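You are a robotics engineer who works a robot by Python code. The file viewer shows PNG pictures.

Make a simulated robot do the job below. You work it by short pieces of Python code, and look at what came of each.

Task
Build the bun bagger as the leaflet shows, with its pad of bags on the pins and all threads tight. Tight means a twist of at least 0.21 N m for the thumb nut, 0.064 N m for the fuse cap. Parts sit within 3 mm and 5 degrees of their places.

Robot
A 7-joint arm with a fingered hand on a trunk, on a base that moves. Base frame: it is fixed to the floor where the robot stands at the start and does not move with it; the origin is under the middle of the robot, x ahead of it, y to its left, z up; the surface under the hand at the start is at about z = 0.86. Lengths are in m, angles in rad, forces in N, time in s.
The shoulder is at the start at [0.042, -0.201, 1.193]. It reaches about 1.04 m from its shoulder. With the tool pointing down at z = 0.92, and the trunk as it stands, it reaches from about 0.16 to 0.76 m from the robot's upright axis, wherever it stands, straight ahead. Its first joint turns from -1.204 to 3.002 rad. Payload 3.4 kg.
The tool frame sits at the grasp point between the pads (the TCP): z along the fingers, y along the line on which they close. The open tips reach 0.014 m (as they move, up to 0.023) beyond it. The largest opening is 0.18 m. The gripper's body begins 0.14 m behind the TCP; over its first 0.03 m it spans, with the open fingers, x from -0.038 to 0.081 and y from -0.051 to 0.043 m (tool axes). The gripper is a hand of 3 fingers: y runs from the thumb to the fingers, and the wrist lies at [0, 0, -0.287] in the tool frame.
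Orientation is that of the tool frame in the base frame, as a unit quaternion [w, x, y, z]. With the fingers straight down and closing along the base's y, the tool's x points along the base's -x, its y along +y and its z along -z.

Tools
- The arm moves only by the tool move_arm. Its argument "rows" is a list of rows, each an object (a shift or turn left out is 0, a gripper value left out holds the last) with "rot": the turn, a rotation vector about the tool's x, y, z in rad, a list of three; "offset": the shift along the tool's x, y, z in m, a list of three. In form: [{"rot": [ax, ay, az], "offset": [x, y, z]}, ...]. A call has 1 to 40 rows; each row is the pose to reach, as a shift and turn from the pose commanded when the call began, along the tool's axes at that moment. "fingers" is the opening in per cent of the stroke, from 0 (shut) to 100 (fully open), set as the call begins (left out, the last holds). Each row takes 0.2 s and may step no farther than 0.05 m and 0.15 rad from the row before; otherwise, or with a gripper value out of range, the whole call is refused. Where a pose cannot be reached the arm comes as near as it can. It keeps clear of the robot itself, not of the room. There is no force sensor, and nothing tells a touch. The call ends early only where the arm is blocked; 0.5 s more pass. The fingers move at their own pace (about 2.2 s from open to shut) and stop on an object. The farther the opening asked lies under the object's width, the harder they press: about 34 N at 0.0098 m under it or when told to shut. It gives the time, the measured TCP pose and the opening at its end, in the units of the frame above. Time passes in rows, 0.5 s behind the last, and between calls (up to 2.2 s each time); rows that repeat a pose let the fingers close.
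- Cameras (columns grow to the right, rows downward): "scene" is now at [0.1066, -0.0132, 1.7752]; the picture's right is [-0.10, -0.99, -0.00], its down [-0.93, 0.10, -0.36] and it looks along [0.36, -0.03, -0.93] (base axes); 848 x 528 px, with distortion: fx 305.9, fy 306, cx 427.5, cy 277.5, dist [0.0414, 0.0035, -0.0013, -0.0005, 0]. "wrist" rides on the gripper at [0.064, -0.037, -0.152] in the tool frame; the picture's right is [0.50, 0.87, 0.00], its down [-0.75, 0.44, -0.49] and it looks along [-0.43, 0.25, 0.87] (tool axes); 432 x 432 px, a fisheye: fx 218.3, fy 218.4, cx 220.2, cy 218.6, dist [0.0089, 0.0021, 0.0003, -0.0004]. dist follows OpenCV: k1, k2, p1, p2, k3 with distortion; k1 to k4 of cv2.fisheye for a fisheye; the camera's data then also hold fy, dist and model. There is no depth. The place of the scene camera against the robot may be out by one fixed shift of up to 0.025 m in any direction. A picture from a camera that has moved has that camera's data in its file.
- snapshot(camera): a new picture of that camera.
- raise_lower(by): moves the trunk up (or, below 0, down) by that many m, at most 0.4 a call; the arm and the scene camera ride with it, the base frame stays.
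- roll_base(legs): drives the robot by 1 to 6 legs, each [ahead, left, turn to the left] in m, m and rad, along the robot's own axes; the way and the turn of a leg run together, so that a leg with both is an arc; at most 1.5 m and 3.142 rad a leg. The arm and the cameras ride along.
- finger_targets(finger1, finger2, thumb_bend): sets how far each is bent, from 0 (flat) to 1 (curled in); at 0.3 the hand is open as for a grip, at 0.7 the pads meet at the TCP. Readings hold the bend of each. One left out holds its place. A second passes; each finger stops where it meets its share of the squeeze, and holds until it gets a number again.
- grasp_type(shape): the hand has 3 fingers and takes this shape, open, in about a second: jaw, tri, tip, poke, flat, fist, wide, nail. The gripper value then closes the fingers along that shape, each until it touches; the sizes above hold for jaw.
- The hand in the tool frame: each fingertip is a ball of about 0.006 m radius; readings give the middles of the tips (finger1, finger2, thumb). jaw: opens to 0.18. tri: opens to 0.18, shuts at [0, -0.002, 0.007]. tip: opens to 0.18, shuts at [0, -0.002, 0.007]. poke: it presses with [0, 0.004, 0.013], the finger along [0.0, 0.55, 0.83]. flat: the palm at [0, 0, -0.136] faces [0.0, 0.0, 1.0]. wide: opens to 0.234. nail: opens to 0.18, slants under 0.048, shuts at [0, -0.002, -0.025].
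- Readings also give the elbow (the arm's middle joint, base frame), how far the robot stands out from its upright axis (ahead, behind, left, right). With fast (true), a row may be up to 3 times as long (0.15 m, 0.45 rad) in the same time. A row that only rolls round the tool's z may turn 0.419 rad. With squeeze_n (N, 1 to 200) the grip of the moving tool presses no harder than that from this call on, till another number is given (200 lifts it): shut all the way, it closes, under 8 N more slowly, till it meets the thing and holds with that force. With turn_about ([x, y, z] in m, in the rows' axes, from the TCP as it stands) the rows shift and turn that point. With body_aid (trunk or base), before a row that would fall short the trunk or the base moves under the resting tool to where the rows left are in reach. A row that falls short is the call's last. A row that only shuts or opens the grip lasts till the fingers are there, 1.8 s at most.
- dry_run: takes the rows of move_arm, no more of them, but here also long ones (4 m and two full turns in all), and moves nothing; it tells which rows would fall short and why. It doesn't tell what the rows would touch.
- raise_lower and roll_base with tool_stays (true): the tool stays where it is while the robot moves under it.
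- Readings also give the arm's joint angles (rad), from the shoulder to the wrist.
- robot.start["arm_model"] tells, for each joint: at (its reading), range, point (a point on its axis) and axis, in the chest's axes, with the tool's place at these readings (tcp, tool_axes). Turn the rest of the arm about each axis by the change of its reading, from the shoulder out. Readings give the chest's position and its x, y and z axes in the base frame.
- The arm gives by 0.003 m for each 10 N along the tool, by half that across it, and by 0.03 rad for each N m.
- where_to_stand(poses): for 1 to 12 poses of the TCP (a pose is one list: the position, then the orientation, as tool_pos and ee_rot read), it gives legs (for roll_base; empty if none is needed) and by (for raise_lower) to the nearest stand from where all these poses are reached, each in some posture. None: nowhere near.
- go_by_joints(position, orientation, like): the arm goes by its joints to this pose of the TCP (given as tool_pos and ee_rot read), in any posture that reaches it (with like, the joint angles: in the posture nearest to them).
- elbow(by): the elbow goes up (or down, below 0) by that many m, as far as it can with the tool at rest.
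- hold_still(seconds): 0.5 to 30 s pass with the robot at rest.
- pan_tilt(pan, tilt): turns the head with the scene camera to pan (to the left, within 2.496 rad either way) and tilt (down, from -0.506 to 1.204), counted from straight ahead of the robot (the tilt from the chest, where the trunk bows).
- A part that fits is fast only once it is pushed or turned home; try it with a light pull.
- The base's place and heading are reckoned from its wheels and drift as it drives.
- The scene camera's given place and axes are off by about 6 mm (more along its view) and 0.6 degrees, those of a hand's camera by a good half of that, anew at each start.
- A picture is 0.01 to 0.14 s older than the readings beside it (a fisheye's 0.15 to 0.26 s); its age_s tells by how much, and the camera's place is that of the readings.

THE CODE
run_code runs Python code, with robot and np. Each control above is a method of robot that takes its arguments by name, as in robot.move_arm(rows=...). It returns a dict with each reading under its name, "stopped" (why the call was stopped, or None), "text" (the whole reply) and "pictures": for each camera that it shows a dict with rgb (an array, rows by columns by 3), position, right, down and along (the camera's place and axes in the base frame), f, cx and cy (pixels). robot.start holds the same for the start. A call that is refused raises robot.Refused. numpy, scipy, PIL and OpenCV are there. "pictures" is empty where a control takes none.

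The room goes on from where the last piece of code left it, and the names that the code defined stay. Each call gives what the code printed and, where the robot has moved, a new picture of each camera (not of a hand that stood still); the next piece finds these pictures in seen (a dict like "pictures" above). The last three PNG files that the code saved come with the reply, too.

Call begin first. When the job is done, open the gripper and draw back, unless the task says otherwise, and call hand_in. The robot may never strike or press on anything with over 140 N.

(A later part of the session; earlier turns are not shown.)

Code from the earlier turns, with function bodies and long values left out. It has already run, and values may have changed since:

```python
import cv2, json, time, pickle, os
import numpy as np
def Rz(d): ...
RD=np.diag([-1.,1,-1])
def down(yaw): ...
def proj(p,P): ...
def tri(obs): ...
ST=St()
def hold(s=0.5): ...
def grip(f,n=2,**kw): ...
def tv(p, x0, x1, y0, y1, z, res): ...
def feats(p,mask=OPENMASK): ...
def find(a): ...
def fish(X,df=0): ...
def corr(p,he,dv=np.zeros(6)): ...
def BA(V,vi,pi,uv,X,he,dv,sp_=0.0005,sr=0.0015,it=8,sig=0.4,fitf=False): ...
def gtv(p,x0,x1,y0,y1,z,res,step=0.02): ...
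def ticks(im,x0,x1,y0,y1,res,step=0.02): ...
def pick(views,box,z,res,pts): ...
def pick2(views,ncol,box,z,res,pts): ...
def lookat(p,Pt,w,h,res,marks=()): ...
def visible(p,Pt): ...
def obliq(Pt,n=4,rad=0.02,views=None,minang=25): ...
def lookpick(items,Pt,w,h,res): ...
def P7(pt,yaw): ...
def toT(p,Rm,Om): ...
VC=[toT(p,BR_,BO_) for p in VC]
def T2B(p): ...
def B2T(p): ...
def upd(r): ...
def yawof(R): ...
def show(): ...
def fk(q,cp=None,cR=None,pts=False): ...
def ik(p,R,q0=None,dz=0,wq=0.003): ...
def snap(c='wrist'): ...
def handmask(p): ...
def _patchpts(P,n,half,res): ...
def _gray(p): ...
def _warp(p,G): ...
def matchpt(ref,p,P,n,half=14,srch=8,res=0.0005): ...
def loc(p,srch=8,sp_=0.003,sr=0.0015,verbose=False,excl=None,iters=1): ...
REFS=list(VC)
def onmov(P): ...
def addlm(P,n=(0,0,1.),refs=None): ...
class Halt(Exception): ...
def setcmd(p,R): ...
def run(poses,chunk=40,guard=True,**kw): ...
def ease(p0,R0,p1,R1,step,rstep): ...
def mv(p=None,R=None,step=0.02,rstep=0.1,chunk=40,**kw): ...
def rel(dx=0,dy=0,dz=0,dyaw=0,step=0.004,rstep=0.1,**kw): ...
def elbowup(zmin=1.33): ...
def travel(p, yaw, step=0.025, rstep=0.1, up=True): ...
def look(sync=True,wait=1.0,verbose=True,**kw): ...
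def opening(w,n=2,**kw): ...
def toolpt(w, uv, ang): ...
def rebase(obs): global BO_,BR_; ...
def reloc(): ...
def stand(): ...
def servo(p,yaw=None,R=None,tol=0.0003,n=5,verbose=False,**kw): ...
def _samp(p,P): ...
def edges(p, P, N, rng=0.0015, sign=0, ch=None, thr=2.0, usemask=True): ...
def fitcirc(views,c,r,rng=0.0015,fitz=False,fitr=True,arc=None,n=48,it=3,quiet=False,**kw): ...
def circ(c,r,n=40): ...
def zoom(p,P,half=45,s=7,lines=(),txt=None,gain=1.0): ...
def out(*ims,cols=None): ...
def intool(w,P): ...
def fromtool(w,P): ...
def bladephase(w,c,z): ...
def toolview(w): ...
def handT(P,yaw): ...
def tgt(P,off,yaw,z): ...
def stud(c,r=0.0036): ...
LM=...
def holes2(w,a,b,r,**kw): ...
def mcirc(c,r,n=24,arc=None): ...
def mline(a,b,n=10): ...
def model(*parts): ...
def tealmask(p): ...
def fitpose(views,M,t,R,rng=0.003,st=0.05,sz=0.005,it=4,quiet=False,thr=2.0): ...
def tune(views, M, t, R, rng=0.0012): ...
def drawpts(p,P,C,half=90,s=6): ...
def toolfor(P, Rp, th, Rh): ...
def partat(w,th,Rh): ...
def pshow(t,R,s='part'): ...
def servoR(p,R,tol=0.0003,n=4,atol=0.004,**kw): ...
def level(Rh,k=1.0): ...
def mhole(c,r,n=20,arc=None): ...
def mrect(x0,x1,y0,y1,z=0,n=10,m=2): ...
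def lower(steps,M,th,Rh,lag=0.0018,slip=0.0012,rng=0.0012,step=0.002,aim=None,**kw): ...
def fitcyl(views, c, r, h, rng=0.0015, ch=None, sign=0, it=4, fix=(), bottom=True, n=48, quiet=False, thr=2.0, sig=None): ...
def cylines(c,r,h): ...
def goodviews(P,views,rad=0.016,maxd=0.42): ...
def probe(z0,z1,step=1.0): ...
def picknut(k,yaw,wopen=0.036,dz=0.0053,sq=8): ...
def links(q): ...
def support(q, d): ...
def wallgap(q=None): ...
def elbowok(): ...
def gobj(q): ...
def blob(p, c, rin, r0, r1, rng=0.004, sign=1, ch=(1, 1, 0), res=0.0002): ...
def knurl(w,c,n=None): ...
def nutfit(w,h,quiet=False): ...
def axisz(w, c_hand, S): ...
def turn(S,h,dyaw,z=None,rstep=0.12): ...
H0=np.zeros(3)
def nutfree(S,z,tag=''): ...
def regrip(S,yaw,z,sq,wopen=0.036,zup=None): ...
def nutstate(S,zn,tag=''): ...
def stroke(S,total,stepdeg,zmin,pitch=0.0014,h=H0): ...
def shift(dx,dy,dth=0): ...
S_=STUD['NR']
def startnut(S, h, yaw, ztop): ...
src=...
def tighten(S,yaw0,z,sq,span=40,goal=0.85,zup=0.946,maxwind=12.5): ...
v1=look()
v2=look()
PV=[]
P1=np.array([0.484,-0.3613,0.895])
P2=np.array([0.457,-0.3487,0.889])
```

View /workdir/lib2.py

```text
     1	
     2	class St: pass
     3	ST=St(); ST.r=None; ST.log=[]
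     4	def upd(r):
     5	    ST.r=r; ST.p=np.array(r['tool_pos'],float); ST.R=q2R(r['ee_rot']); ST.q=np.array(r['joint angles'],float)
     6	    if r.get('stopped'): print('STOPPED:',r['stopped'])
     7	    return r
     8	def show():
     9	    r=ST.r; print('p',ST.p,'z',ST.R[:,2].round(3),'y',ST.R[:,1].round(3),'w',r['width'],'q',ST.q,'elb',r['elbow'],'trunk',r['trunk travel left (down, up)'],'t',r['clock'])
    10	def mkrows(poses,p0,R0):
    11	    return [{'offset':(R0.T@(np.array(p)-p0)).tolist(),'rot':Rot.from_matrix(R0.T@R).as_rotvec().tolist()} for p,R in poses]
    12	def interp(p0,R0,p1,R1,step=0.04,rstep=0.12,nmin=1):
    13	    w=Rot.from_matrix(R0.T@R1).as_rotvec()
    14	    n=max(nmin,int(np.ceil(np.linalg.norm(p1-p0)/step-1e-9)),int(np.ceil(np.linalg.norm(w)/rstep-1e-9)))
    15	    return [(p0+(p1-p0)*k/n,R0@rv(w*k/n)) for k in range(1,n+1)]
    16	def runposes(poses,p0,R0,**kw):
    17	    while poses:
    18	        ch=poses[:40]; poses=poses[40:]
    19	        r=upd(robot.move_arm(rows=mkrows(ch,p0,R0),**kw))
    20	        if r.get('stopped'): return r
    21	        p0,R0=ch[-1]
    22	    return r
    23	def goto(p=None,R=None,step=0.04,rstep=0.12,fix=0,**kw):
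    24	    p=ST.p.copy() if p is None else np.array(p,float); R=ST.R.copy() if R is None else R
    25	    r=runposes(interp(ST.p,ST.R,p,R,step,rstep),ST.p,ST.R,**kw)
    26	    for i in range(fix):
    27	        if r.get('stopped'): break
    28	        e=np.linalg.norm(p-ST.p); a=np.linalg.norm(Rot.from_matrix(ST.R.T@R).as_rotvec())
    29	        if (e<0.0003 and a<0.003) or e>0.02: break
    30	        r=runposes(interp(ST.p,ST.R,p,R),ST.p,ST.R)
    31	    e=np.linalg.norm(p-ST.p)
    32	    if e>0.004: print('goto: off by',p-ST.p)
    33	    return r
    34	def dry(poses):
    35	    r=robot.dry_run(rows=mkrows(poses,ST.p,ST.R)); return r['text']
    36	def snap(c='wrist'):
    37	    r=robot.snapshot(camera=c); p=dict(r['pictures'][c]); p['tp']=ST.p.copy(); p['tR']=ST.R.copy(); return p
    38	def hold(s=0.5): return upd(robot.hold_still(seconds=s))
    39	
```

View /workdir/lib6.py

```text
     1	
     2	def T2B(p): return np.array(p,float)
     3	def B2T(p): return np.array(p,float)
     4	def upd(r):
     5	    ST.r=r; ST.p=BR_@np.array(r['tool_pos'],float)+BO_; ST.R=BR_@q2R(r['ee_rot']); ST.q=np.array(r['joint angles'],float)
     6	    ST.el=BR_@np.array(r['elbow'])+BO_; ST.cp=BR_@np.array(r['chest position'])+BO_; ST.cR=BR_@np.array(r['chest axes']).T
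     7	    ST.tips=np.array(r['fingertips']); ST.w=r['width']
     8	    if r.get('stopped'): print('STOPPED:',r['stopped'])
     9	    return r
    10	def yawof(R): M=R@RD.T; return np.degrees(np.arctan2(M[1,0]-M[0,1],M[0,0]+M[1,1]))
    11	def show():
    12	    r=ST.r; print('p',(ST.p*1000).round(1),'yaw %.1f'%yawof(ST.R),'z',ST.R[:,2].round(3),'w',r['width'],'q',ST.q.round(2),'elb',ST.el.round(3),'trunk',r['trunk travel left (down, up)'],'t',r['clock'])
    13	_fk0=globals().get('_fk0',fk)
    14	def fk(q,cp=None,cR=None,pts=False): return _fk0(q,ST.cp if cp is None else cp,ST.cR if cR is None else cR,pts)
    15	def ik(p,R,q0=None,dz=0,wq=0.003):
    16	    q0=ST.q if q0 is None else q0; cp=ST.cp+[0,0,dz]
    17	    q0=np.clip(q0,QR[:,0]+.011,QR[:,1]-.011)
    18	    def f(q):
    19	        a,b=fk(q,cp); return np.r_[a-p,0.3*Rot.from_matrix(b.T@R).as_rotvec(),wq*(q-q0)]
    20	    s=least_squares(f,q0,bounds=(QR[:,0]+.01,QR[:,1]-.01)); return s.x,np.linalg.norm(s.fun[:6])
    21	# camera in the tool frame: nominal (listed) and calibrated
    22	_w=robot.start['pictures']['wrist']
    23	CAMN_P=np.array([0.064,-0.037,-0.152])
    24	def snap(c='wrist'):
    25	    r=robot.snapshot(camera=c); p=toT(dict(r['pictures'][c]),BR_,BO_)
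    26	    if c=='wrist':
    27	        Rn=camR(p); p['tR']=Rn@CAMN_R.T; p['tp']=p['position']-p['tR']@CAMN_P
    28	        p=corr(p,HE); p['tips']=ST.tips.copy(); p['w']=ST.w; p['mask']=handmask(p)
    29	    return p
    30	def handmask(p):
    31	    f=np.zeros((432,432),np.uint8); cam=dict(p)
    32	    a=np.asarray(p['rgb']).astype(int); teal=(a[...,1]-a[...,0]>22)&(a[...,2]-a[...,0]>14)&(a[...,1]>a[...,2]-6)
    33	    for t,(bx_,k0,k1) in zip(p['tips'][::-1],[((112,385),(130,205),(66,190)),((225,385),(228,312),(226,343)),((342,385),(317,206),(375,190))]):
    34	        s=np.clip(np.hypot(t[0],t[1])/0.096,0,1.5); s=s**0.8; k=np.array(k0)*(1-s)+np.array(k1)*s
    35	        u=proj(p,p['tp']+p['tR']@t)
    36	        cv2.line(f,bx_,tuple(k.astype(int).tolist()),1,60 if bx_[0]!=225 else 34); cv2.line(f,tuple(k.astype(int).tolist()),tuple(u.astype(int).tolist()),1,34)
    37	    f|=cv2.dilate(teal.astype(np.uint8),np.ones((5,5),np.uint8))
    38	    return CIRC&(f==0)
    39	def _patchpts(P,n,half,res):
    40	    e1=unit(np.cross([0,1.,0],n)); e2=np.cross(n,e1); g=np.arange(-half,half+1)*res
    41	    return P+g[:,None,None]*e1+g[None,:,None]*e2,e1,e2
    42	def _gray(p):
    43	    if 'g' not in p: p['g']=np.asarray(p['rgb']).astype(np.float32).mean(2); p['m8']=p['mask'].astype(np.uint8)
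    44	    return p['g']
    45	def _warp(p,G):
    46	    m=proj(p,G).astype(np.float32); g=_gray(p)
    47	    return cv2.remap(g,m[...,0],m[...,1],cv2.INTER_CUBIC),cv2.remap(p['m8'],m[...,0],m[...,1],cv2.INTER_NEAREST)
    48	def matchpt(ref,p,P,n,half=14,srch=8,res=0.0005):
    49	    G,e1,e2=_patchpts(P,n,half+srch,res)
    50	    b,mb=_warp(p,G)
    51	    if mb[srch-2:-srch+2,srch-2:-srch+2].min()==0: return None
    52	    a,ma=_warp(ref,G[srch:-srch,srch:-srch])
    53	    if ma.min()==0 or a.std()<3: return None
    54	    c=cv2.matchTemplate(cv2.GaussianBlur(b,(0,0),1.0),cv2.GaussianBlur(a,(0,0),1.0),cv2.TM_CCOEFF_NORMED)
    55	    i,j=np.unravel_index(c.argmax(),c.shape)
    56	    if not(0<i<2*srch and 0<j<2*srch): return None
    57	    H=np.array([[c[i+1,j]-2*c[i,j]+c[i-1,j],(c[i+1,j+1]-c[i+1,j-1]-c[i-1,j+1]+c[i-1,j-1])/4],[0,c[i,j+1]-2*c[i,j]+c[i,j-1]]]); H[1,0]=H[0,1]
    58	    ev=np.linalg.eigvalsh(-H)
    59	    if ev[0]<0.008: return None
    60	    d=-np.linalg.solve(H,[(c[i+1,j]-c[i-1,j])/2,(c[i,j+1]-c[i,j-1])/2])
    61	    if np.abs(d).max()>1: return None
    62	    return P+(i-srch+d[0])*res*e1+(j-srch+d[1])*res*e2,c[i,j]
    63	def loc(p,srch=8,sp_=0.003,sr=0.0015,verbose=False,excl=None,iters=1):
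    64	    q=p
    65	    for it_ in range(iters):
    66	        Xs=[];U=[];Wt=[]
    67	        for L in LM:
    68	            P=L['P']; d=P-q['position']; r=np.linalg.norm(d)
    69	            if r>0.42 or abs(d@L['n'])/r<0.45: continue
    70	            if excl is not None and excl(P): continue
    71	            u,v=np.round(proj(q,P)).astype(int)
    72	            if not(0<=u<432 and 0<=v<432 and p['mask'][v,u]): continue
    73	            sc_=[np.linalg.norm(unit(P-REFS[k]['position'])-d/r)+0.8*abs(np.log(np.linalg.norm(P-REFS[k]['position'])/r)) for k in L['refs']]
    74	            o=[]
    75	            for k in np.argsort(sc_)[:2]:
    76	                m=matchpt(REFS[L['refs'][k]],q,P,L['n'],srch=srch if it_==0 else 5)
    77	                if m is not None and m[1]>0.8: o.append(m[0])
    78	            if o: Xs.append(P); U.append(proj(q,np.mean(o,0))); Wt.append(0.5 if L['n'][2]<0.9 else 1.)
    79	        if len(Xs)<3:
    80	            print('loc: only',len(Xs),'landmarks'); q=dict(p); q['nl']=len(Xs); q['dp']=np.zeros(3); q['dr']=np.zeros(3); return q
    81	        Xs=np.array(Xs); U=np.array(U); Wt=np.array(Wt); x=np.zeros(6); w=np.ones(len(Xs))
    82	        for k in range(6):
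    83	            def f(x): return np.r_[((proj(corr(p,np.zeros(6),x),Xs)-U)*(w*Wt)[:,None]/0.3).ravel(),x[:3]/sr,x[3:]/sp_]
    84	            s=least_squares(f,x,x_scale=1e-3); x=s.x; e=np.linalg.norm(proj(corr(p,np.zeros(6),x),Xs)-U,axis=1); w=1/(1+(e/max(0.5,2*np.median(e) if k<3 else 0))**2)
    85	        q=corr(p,np.zeros(6),x); Rr=rv(x[:3]); q['tp']=q['position']+Rr@(p['tp']-p['position']); q['tR']=Rr@p['tR']
    86	    q['nl']=int((e<0.7).sum()); q['dp']=q['tp']-p['tp']; q['dr']=x[:3]; q['lm']=(Xs,U,e)
    87	    if verbose: print('loc n=%d/%d med %.2f dp'%(q['nl'],len(e),np.median(e)),(q['dp']*1000).round(2),'dr',(x[:3]*1000).round(1),'tcp',(q['tp']*1000).round(2))
    88	    return q
    89	
```

View /workdir/lib8.py

```text
     1	
     2	def rebase(obs):
     3	    # obs: located views; moves the base->table transform so that listed and seen tool poses agree
     4	    global BR_,BO_
     5	    dth=np.mean([o['dr'][2] for o in obs]); c=np.mean([o['tp']-o['dp'] for o in obs],0); d=np.mean([o['dp'] for o in obs],0)
     6	    Rm=rv([0,0,dth]); BR_=Rm@BR_; BO_=Rm@(BO_-c)+c+d; upd(ST.r); print('rebase',np.degrees(dth).round(3),(d*1000).round(2))
     7	def reloc():
     8	    w=snap(); q=loc(w,srch=40,sp_=0.03,sr=0.03,verbose=True,iters=2); rebase([q])
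     9	    w=snap(); q=loc(w,sp_=0.01,sr=0.01,verbose=True); rebase([q]); setcmd(q['tp'],q['tR']); ST.yaw=yawof(q['tR'])+360*round((ST.yaw-yawof(q['tR']))/360); return q
    10	def stand():
    11	    b=np.array(ST.r['robot x, y, heading']); P=BR_@[b[0],b[1],0]+BO_; hd=np.degrees(b[2]+np.arctan2(BR_[1,0],BR_[0,0])); print('stand',P[:2].round(3),round(hd,1),'shoulder',fk(ST.q,pts=True)[2][1].round(3))
    12	def servo(p,yaw=None,R=None,tol=0.0003,n=5,verbose=False,**kw):
    13	    R=down(yaw) if R is None else R; p=np.array(p,float)
    14	    for i in range(n+1):
    15	        w=look(verbose=verbose,wait=0.8,**kw); e=p-w['tp']; a=np.linalg.norm(Rot.from_matrix(w['tR'].T@R).as_rotvec())
    16	        if (np.linalg.norm(e[:2])<tol and abs(e[2])<2*tol and a<0.011) or i==n or w['nl']<3: break
    17	        mv(p,R if a>0.0105 else ST.cR_,step=0.004)
    18	    print('servo',i,'err',(e*1000).round(2),'ang %.4f'%a,'n',w['nl'])
    19	    return w
    20	
```

```python
print(P1,P2)
out(*[zoom(v,P,half=28,s=6,gain=1.2) for P in (P1,P2) for v in PV],cols=5); time.sleep(0.3)
for v in PV: print((v['position']*1000).round(1))
```

```text
[ 0.484  -0.3613  0.895 ] [ 0.457  -0.3487  0.889 ]
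[ 497.5 -287.3 1106.5]
[ 468.1 -259.2 1098.9]
[ 550.8 -354.  1098.1]
[ 408.4 -357.5 1096.9]
[ 464.5 -429.6 1098.1]
at 1751 s; pictures: o44.png
```

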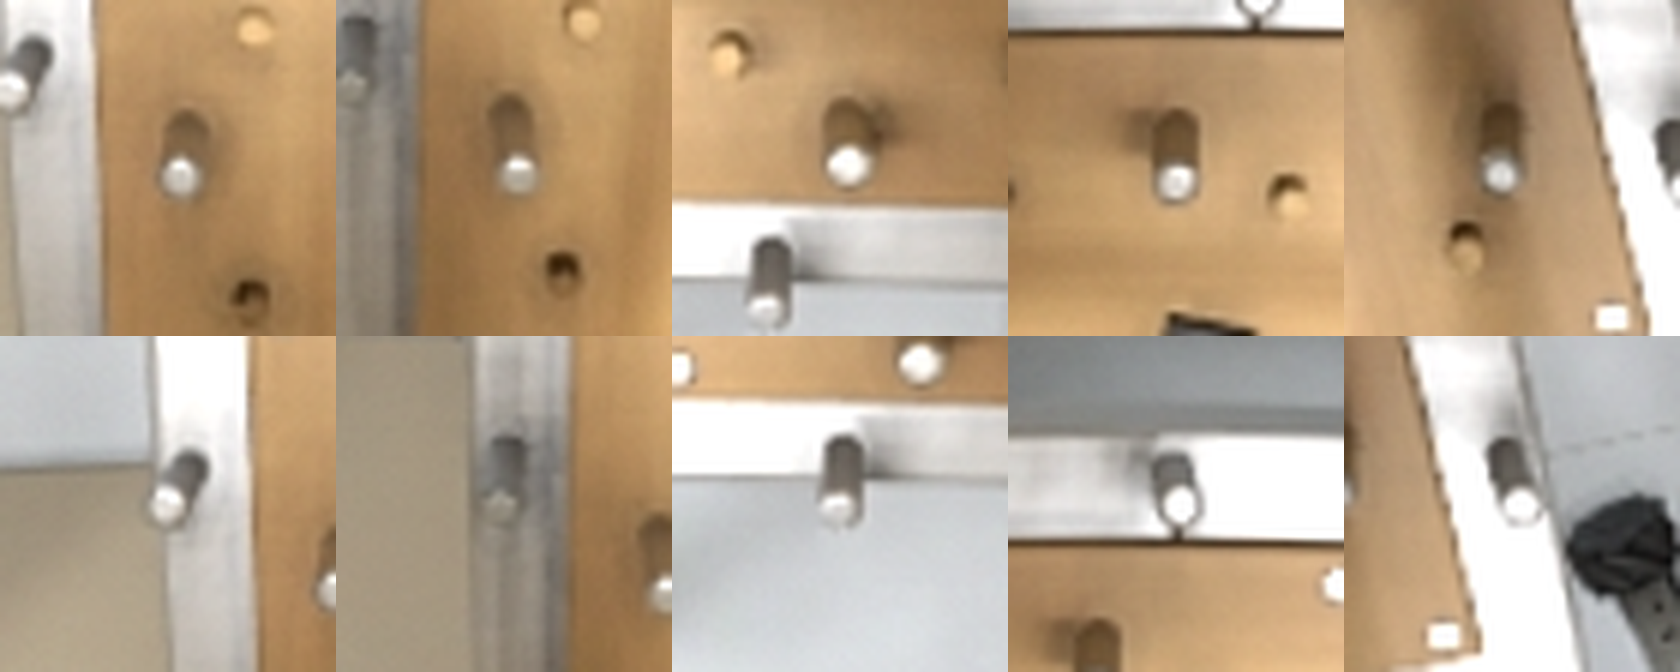

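```python
ob=[]
for v in PV:
    c=blob(v,P1,0.003,0.0045,0.007,sign=-1,ch=(0,0,1)); ob.append((v,proj(v,c)))
print(tri(ob)); T1=tri(ob)[0]
c1,r1,h1=fitcyl(PV,T1-[0,0,0.0008],0.004,T1[2]-0.8687)
c2,r2,h2=fitcyl(PV,[0.4573,-0.3485,c1[2]-0.0087],r1,c1[2]-0.8687)
out(*[zoom(v,c-[0,0,0.008],half=18,s=9,gain=1.1,lines=cylines(c,r,h)) for c,r,h in ((c1,r1,h1),(c2,r2,h2)) for v in PV],cols=5); time.sleep(0.3)
```

```text
(array([ 0.4858, -0.3617,  0.8962]), [0.33, 0.31, 0.22, 0.06, 0.12])
cyl [ 485.7  -362.02  896.47] d 5.70 h 30.63 n 234 med 0.18 sd [0.05 0.05 0.3  0.08 0.63]
cyl [ 456.06 -348.77  885.18] d 6.75 h 24.60 n 228 med 0.26 sd [0.06 0.05 0.36 0.09 0.72]
at 1751 s; pictures: o45.png
```

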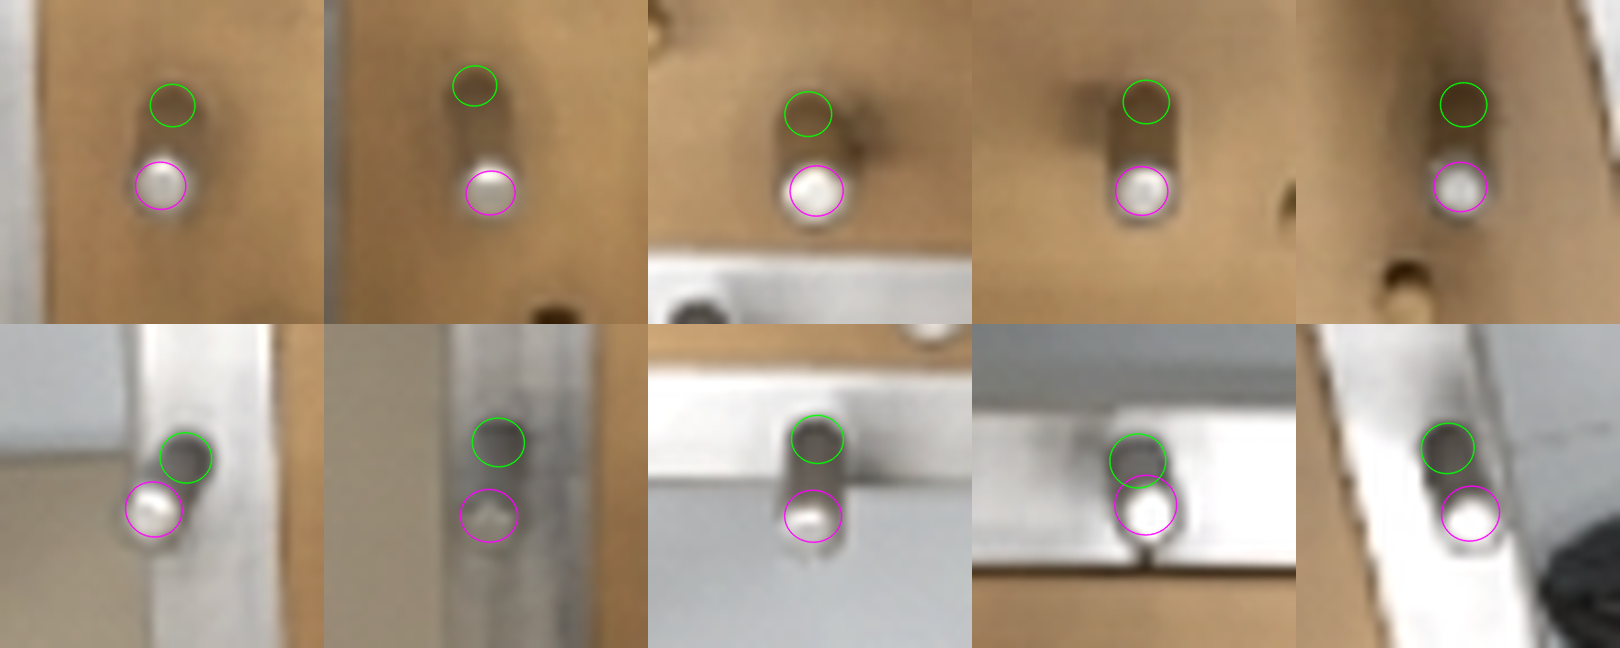

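```python
PIN1=np.array([0.48575,-0.3619,0.8966]); PIN2=np.array([0.4561,-0.3487,0.888])
HOLE=[np.array([0.6168,-0.0686,0.8925]),np.array([0.5568,-0.0686,0.8925])]
opening(0.024,n=2); hold(1); yaw=66
hp=np.array([0,0.0007,0])
travel(tgt(PIN1,hp,yaw,0.93),yaw); w=look()
w=servoR(tgt(PIN1,hp,yaw,0.916),down(yaw),tol=0.0004,n=3,atol=0.02); a=w
mv(tgt(PIN1,hp,yaw,0.8996),step=0.005)
w=servoR(tgt(PIN1,hp,yaw,0.8996),down(yaw),tol=0.0003,n=3,atol=0.02)
print(ST.tips*1000,ST.w,wallgap()); show()
out(*[zoom(v,PIN1-[0,0,0.005],half=50,s=7,lines=cylines(PIN1,0.004,0.028)) for v in (a,w)]); time.sleep(0.3)
```

```text
vis [ 485.74 -361.62  930.73] yaw 65.89 tilt [ 5.5 -1.4] n 4 | vis-cmd [-0.65  0.56  0.73] vis-cam [0.3 0.4 0.8] w 0.0224
loc: only 2 landmarks
servo 1 err [-2.23  1.41  1.98] ang [0.7 3.7 0.2] n 2
loc: only 1 landmarks
servo 0 err [-1.56  0.8   3.2 ] ang [-0.5  4.9  0.3] n 1
[[ 16.    8.9   7.1]
 [-16.1   9.3   6.9]
 [  0.2 -19.6   8.1]] 0.0224 (np.float64(0.07152021563198024), 'elbow')
p [ 489.5 -364.8  897.8] yaw 65.9 z [ 0.007 -0.001 -1.   ] w 0.0224 q [ 0.37  1.88 -1.26  2.07  1.39 -0.67 -2.1 ] elb [ 0.25  -0.399  1.471] trunk [-0.492, 0.05] t 1762.1
at 1762 s; pictures: scene, wrist, o46.png
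```

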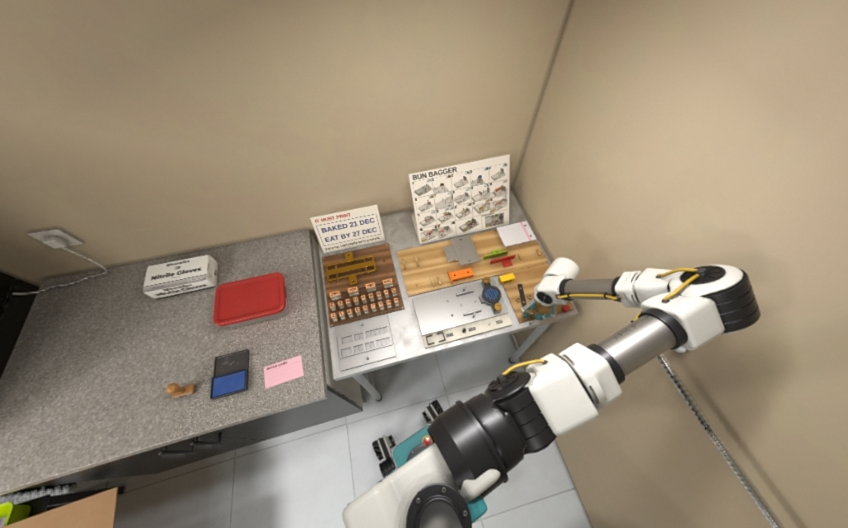

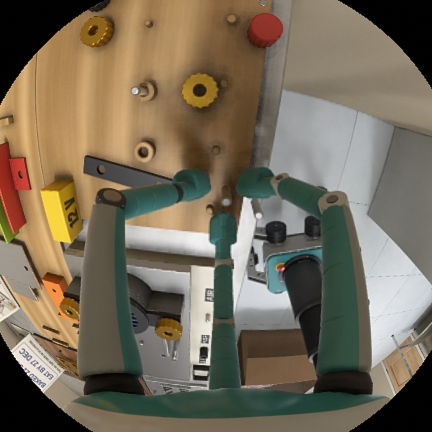

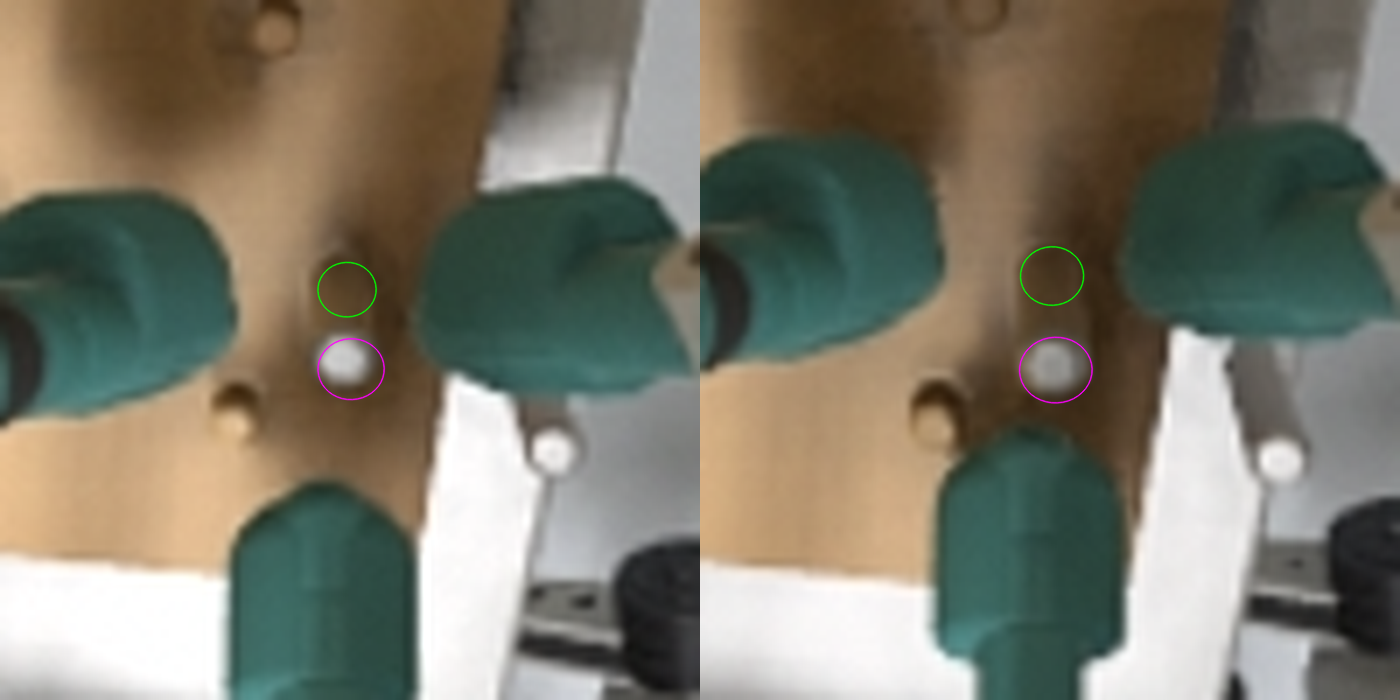

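```python
print(len(LM),len(REFS),{k:v for k,v in LM[0].items()})
def addlm(P,views,n=(0,0,1.)):
    P=np.array(P,float); n=np.array(n,float); refs=[]
    for v in views:
        G,_,_=_patchpts(P,n,14,0.0005); a,ma=_warp(v,G)
        if ma.min()==0 or np.linalg.norm(P-v['position'])>0.40: continue
        k=[i for i,r in enumerate(REFS) if r is v]
        if not k: REFS.append(v); k=[len(REFS)-1]
        refs.append(k[0])
    if refs: LM.append(dict(P=P,n=n,refs=refs))
    return len(refs)
def trilm(P,views,n=(0,0,1.)):
    # height of a flat patch from its match between views
    P=np.array(P,float); n=np.array(n,float); vs=[v for v in views if _warp(v,_patchpts(P,n,22,0.0005)[0])[1].min()>0]
    if len(vs)<2: return None
    for it in range(3):
        ob=[(vs[0],proj(vs[0],P))]
        for v in vs[1:]:
            m=matchpt(vs[0],v,P,n)
            if m is not None and m[1]>0.75: ob.append((v,proj(v,m[0])))
        if len(ob)<2: return None
        P,e=tri(ob)
    return P,e
cand=[[0.514,-0.4437,0.8811],[0.558,-0.3917,0.878],[0.5452,-0.3598,0.872],[0.6037,-0.3731,0.872],[0.6075,-0.5,0.8811],[0.497,-0.396,0.876],[0.497,-0.340,0.876],[0.558,-0.340,0.878],[0.525,-0.4437,0.8811],[0.503,-0.4437,0.8811],[0.4728,-0.488,0.8914],[0.4828,-0.4982,0.8914],[0.640,-0.3605,0.896]]
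res=[trilm(P,PV) for P in cand]
for P,r in zip(cand,res): print(P,r)
```

```text
173 27 {'P': array([ 0.6168, -0.0686,  0.8926]), 'n': array([0., 0., 1.]), 'refs': [5, 6, 7, 17, 18, 24, 25]}
[0.514, -0.4437, 0.8811] (array([ 0.5149, -0.4432,  0.8813]), [0.26, 0.34, 0.35, 0.51])
[0.558, -0.3917, 0.878] (array([ 0.5575, -0.3913,  0.8785]), [0.1, 0.3, 0.32, 0.16, 0.41])
[0.5452, -0.3598, 0.872] (array([ 0.5449, -0.3606,  0.8705]), [0.22, 0.03, 0.25])
[0.6037, -0.3731, 0.872] (array([ 0.6035, -0.3739,  0.8704]), [0.23, 0.28, 0.49, 0.19])
[0.6075, -0.5, 0.8811] (array([ 0.6068, -0.4993,  0.882 ]), [0.07, 0.36, 0.45, 0.5])
[0.497, -0.396, 0.876] (array([ 0.4975, -0.3995,  0.8692]), [0.15, 0.16, 0.23, 0.2])
[0.497, -0.34, 0.876] (array([ 0.4973, -0.3401,  0.874 ]), [0.14, 0.14])
[0.558, -0.34, 0.878] (array([ 0.5574, -0.3396,  0.8785]), [0.16, 0.05, 0.35, 0.15, 0.33])
[0.525, -0.4437, 0.8811] (array([ 0.5235, -0.4434,  0.8811]), [0.35, 1.34, 0.37, 1.23])
[0.503, -0.4437, 0.8811] (array([ 0.5038, -0.4457,  0.8769]), [0.22, 0.21])
[0.4728, -0.488, 0.8914] None
[0.4828, -0.4982, 0.8914] None
[0.64, -0.3605, 0.896] None
at 1762 s; pictures: none, as the robot has not moved
```

```python
for i in (0,1,2,3,4,5,7): print(addlm(res[i][0],PV),end=' ')
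w=look(sync=False); 
c=blob(w,PIN1,0.003,0.0045,0.007,sign=-1,ch=(0,0,1)); print('pin top seen',c*1000, 'in tool',(RD@intool(w,c))*1000)
print(w['lm'][2].round(2))
```

```text
4 5 5 5 4 5 5 vis [ 487.52 -363.51  898.38] yaw 65.97 tilt [5.  0.4] n 3 | vis-cmd [ 1.13 -1.32 -1.22] vis-cam [-0.4 -0.4  1.9] w 0.0224
pin top seen [ 485.35 -362.1   896.6 ] in tool [ 0.4002  2.5611 -1.7735]
[0.75 0.68 0.05 0.49]
at 1763 s; pictures: scene, wrist
```

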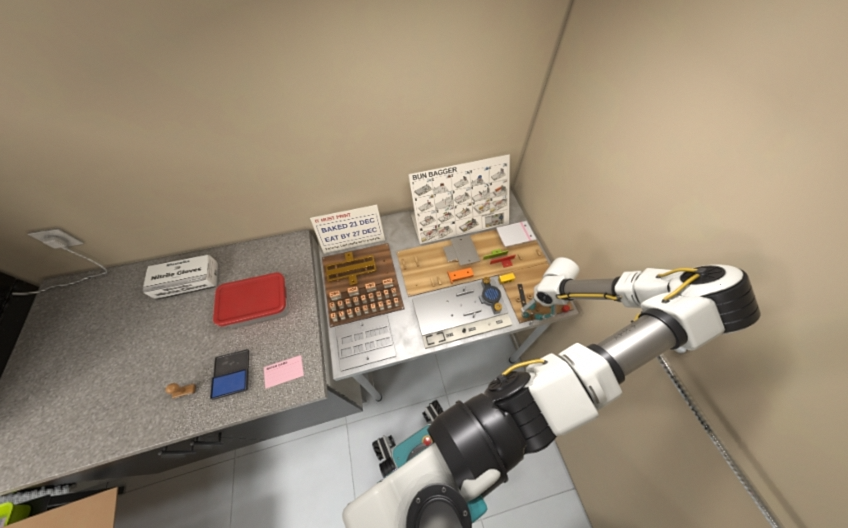

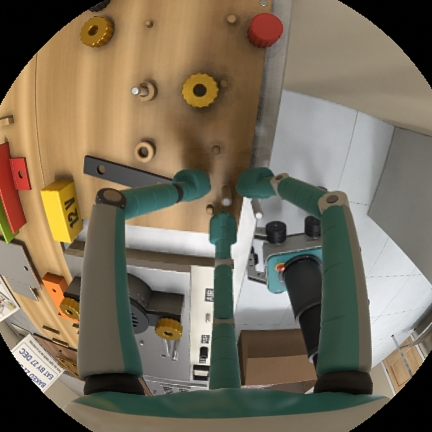

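```python
def pintop(w,z):
    t=toolview(w); return blob(t,[0,0.001,z],0.0028,0.004,0.006,sign=-1,ch=(0,0,1),rng=0.004)
d=Rz(66)@[0.4,1.9,1.2]; rel(*d); w=look(sync=False); print(pintop(w,-0.003)*1000)
opening(0.015,n=1); hold(1.0); w=look(sync=False); h=pintop(w,-0.003); print(h*1000,ST.tips*1000)
t=toolview(w)
out(zoom(t,[0,0,-0.01],half=40,s=9,lines=[circ(h,0.004),circ([0,0,-0.003],0.0005)]+[circ(RD@x,0.0067) for x in ST.tips])); time.sleep(0.3)
```

```text
vis [ 485.29 -362.48  898.7 ] yaw 65.95 tilt [6.  0.4] n 3 | vis-cmd [ 0.47 -1.44 -2.1 ] vis-cam [-0.6 -0.3 -0.7] w 0.0224
[ 0.8  0.2 -3. ]
vis [ 485.03 -362.62  899.35] yaw 65.93 tilt [6.  0.5] n 3 | vis-cmd [ 0.21 -1.57 -1.45] vis-cam [-0.8 -0.4  0.1] w 0.0136
[ 1.4 -0.8 -3. ] [[ 12.7   7.7   7.8]
 [-12.    7.3   8.1]
 [ -0.2 -14.3   6.9]]
at 1768 s; pictures: scene, wrist, o47.png
```

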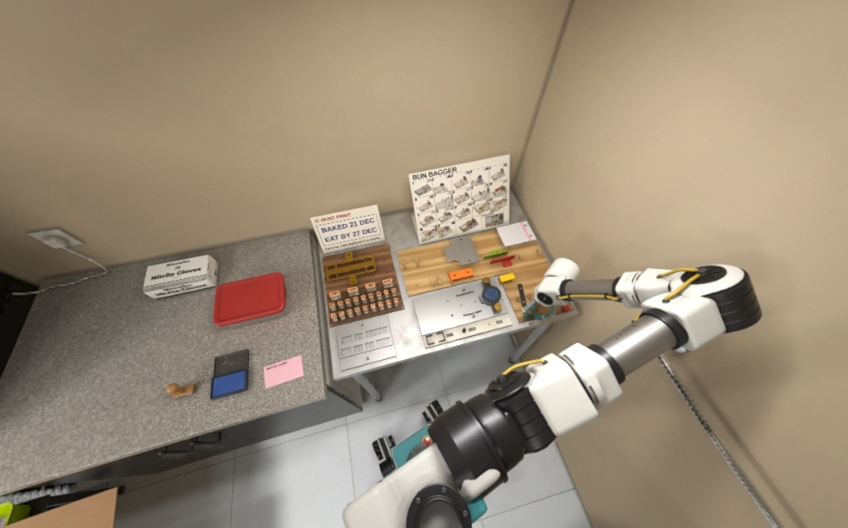

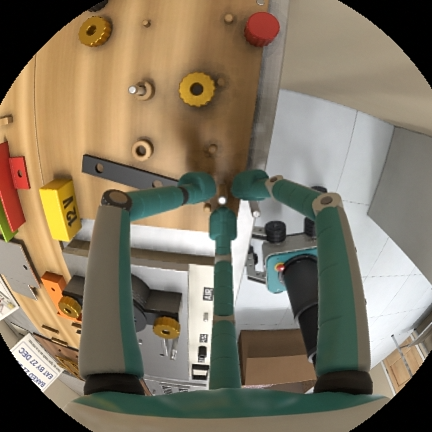

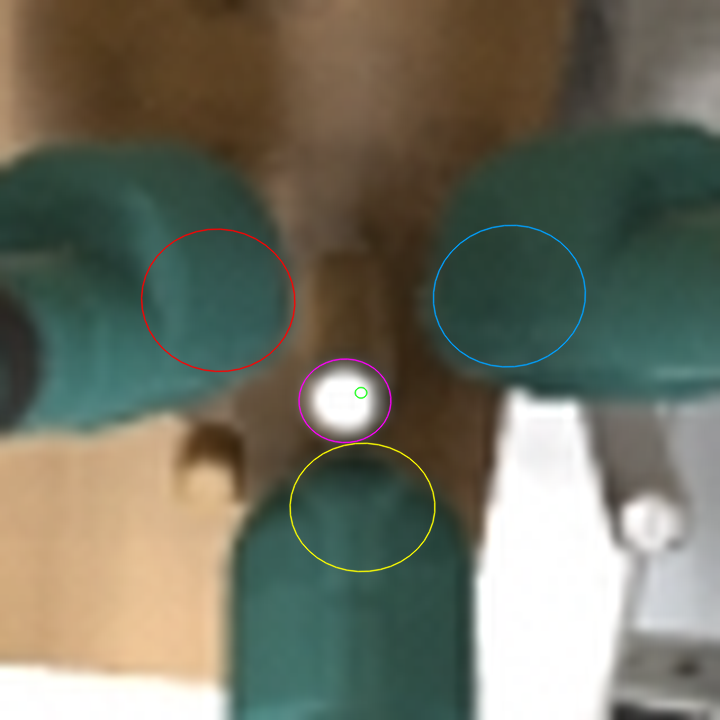

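```python
w0=w
grip(0,n=1,squeeze_n=5); hold(1.5); print(ST.w,ST.tips*1000); w1=look(sync=False)
rel(dz=8,step=0.004); rel(dz=22,step=0.008); w=look(sync=False); print(ST.w)
h=pintop(w,-0.003); print(h*1000,pintop(w1,-0.003)*1000)
out(*[zoom(toolview(v),[0,0,-0.012],half=30,s=11,gain=1.3,lines=cylines(h,0.004,0.028)) for v in (w1,w)]); time.sleep(0.3)
```

```text
0.0053 [[ 6.7  3.9  6.8]
 [-6.2  3.5  7.4]
 [ 0.3 -8.   7.6]]
vis [ 485.05 -362.68  899.5 ] yaw 65.92 tilt [6.  0.6] n 3 | vis-cmd [ 0.23 -1.64 -1.3 ] vis-cam [-0.8 -0.5  0.2] w 0.0053
vis [ 485.46 -361.35  929.53] yaw 65.92 tilt [ 4.8 -0.2] n 7 | vis-cmd [ 0.64 -0.3  -1.27] vis-cam [0.2 0.6 0. ] w 0.0053
0.0053
[ 1.6  0.6 -3. ] [ 1.6  0.6 -3. ]
at 1775 s; pictures: scene, wrist, o48.png
```

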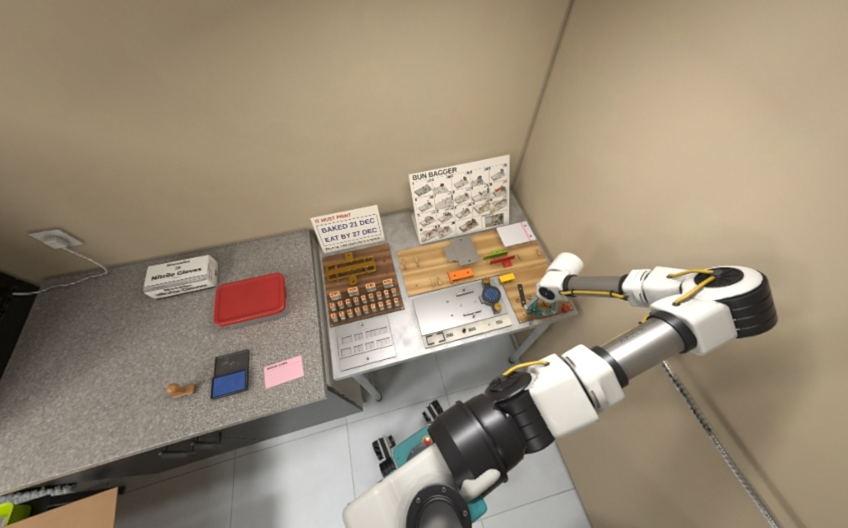

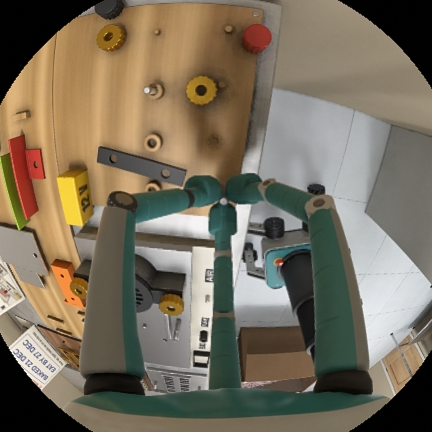

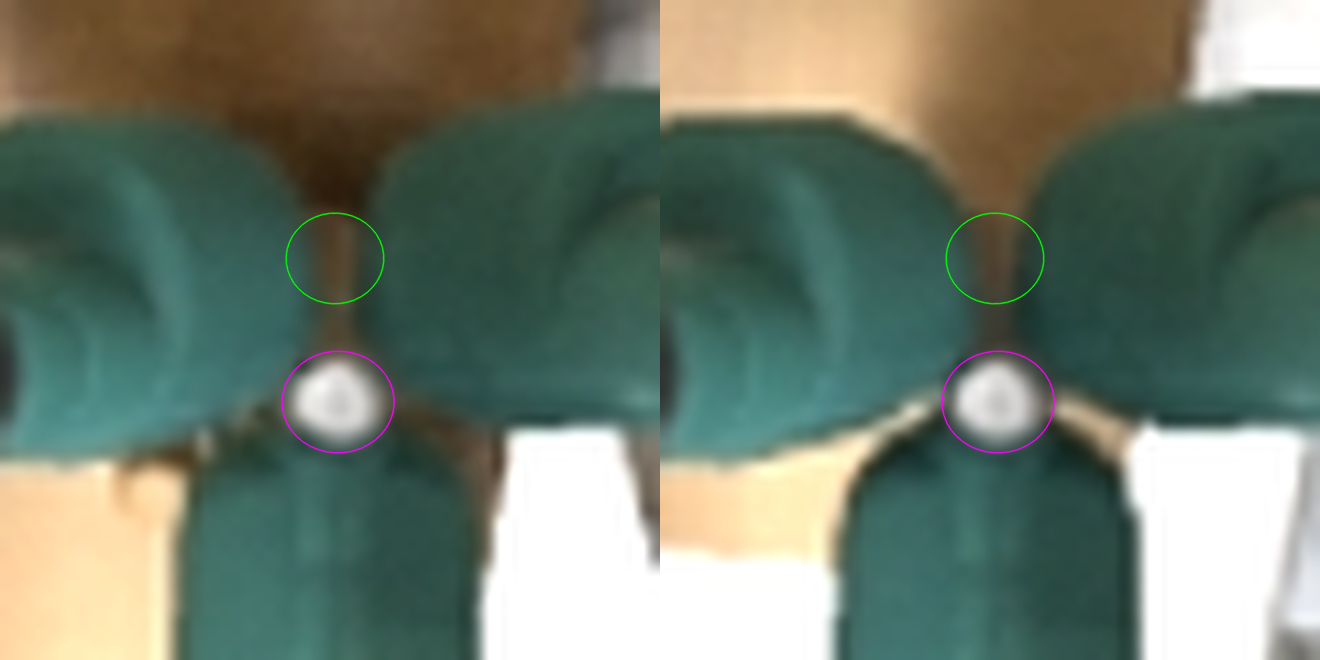

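```python
hb=np.array([0.0015,-0.0001,-0.031])
mv([ST.cp_[0],ST.cp_[1],0.99],step=0.015)
travel([HOLE[0][0]-0.0,HOLE[0][1]+0.02,0.99],66); w=look()
mv([HOLE[0][0]-0.0,HOLE[0][1]+0.012,0.935],step=0.01); w=look(); a=w; show()
h=pintop(w,-0.003); print(h*1000)
out(zoom(toolview(w),[0,0,-0.014],half=30,s=11,gain=1.0),zoom(toolview(w),[0,0,-0.014],half=30,s=11,gain=1.0,lines=cylines(h,0.0032,0.028))); time.sleep(0.3)
```

```text
vis [615.71 -47.61 986.79] yaw 66.49 tilt [1.  0.4] n 27 | vis-cmd [-1.09  0.99 -3.21] vis-cam [ 0.2 -0.4  1.4] w 0.0059
vis [619.37 -56.89 935.76] yaw 66.55 tilt [-0.7 -0.3] n 17 | vis-cmd [ 2.57 -0.29  0.76] vis-cam [ 0.3  0.5 -0. ] w 0.0052
p [619.1 -58.3 935.3] yaw 66.5 z [ 0.  0. -1.] w 0.0052 q [ 0.84  1.22 -1.2   2.12  1.2  -1.43 -1.57] elb [ 0.388 -0.333  1.287] trunk [-0.492, 0.05] t 1785.8
[ 1.2  1.8 -3. ]
at 1786 s; pictures: scene, wrist, o49.png
```

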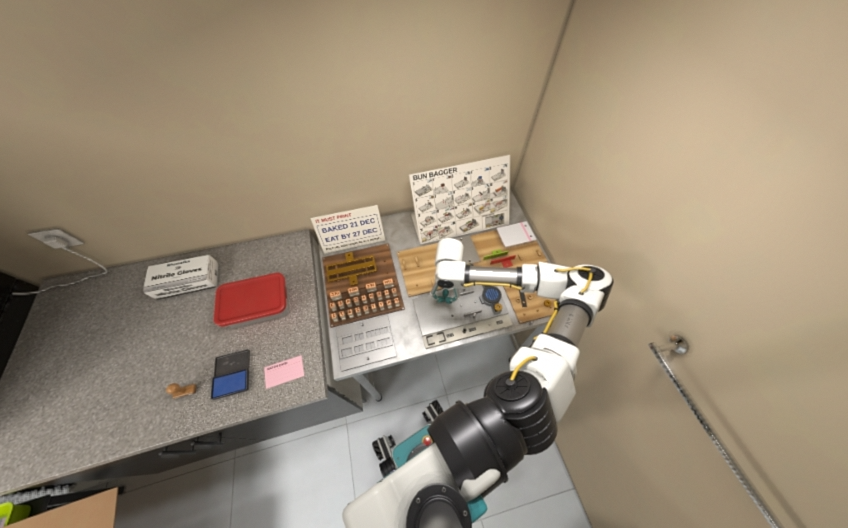

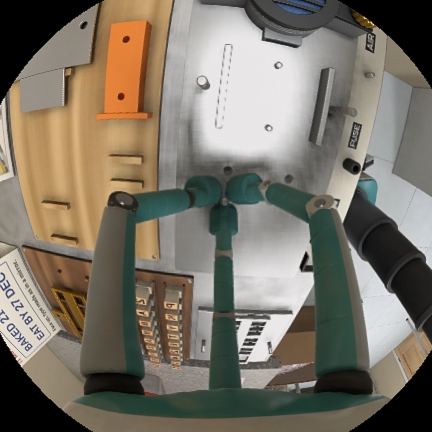

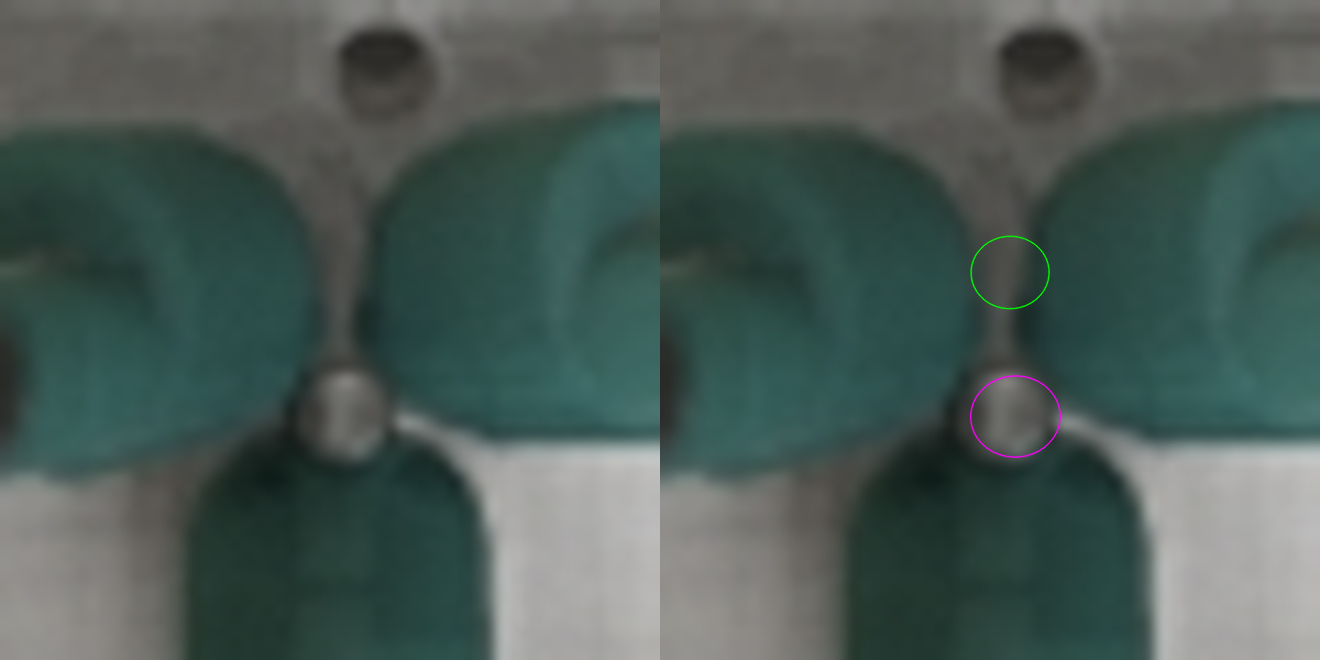

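```python
c,r=fitcirc(tealmask(a),HOLE[0],0.0045)
hb=np.array([0.0014,0.0005,-0.031]); yaw=66
ims=[]
for z in (0.931,0.9262):
    w=servoR(tgt(HOLE[0],hb,yaw,z),down(yaw),tol=0.0003,n=4,atol=0.02); t=toolview(w); Ht=RD@intool(w,HOLE[0]); print(Ht*1000,pintop(w,-0.003)*1000)
    ims+=[zoom(t,[0,0,-0.022],half=24,s=13,gain=1.6),zoom(t,[0,0,-0.022],half=24,s=13,gain=1.6,lines=[circ(Ht,0.0045),circ(hb,0.0033)])]
out(*ims,cols=2); time.sleep(0.3)
```

```text
circ [616.64 -68.61 892.5 ] d 8.51 n 48 med 0.11
servo 4 err [-0.2  -0.24  0.47] ang [ 0.3 -0.7 -9.5] n 16
[  1.1267   0.5552 -38.0254] [ 1.8  1.6 -3. ]
servo 2 err [0.2  0.08 0.07] ang [-1.4 -1.6 -9.9] n 15
[  1.5383   0.262  -33.6279] [ 1.4  1.6 -3. ]
at 1797 s; pictures: scene, wrist, o50.png
```

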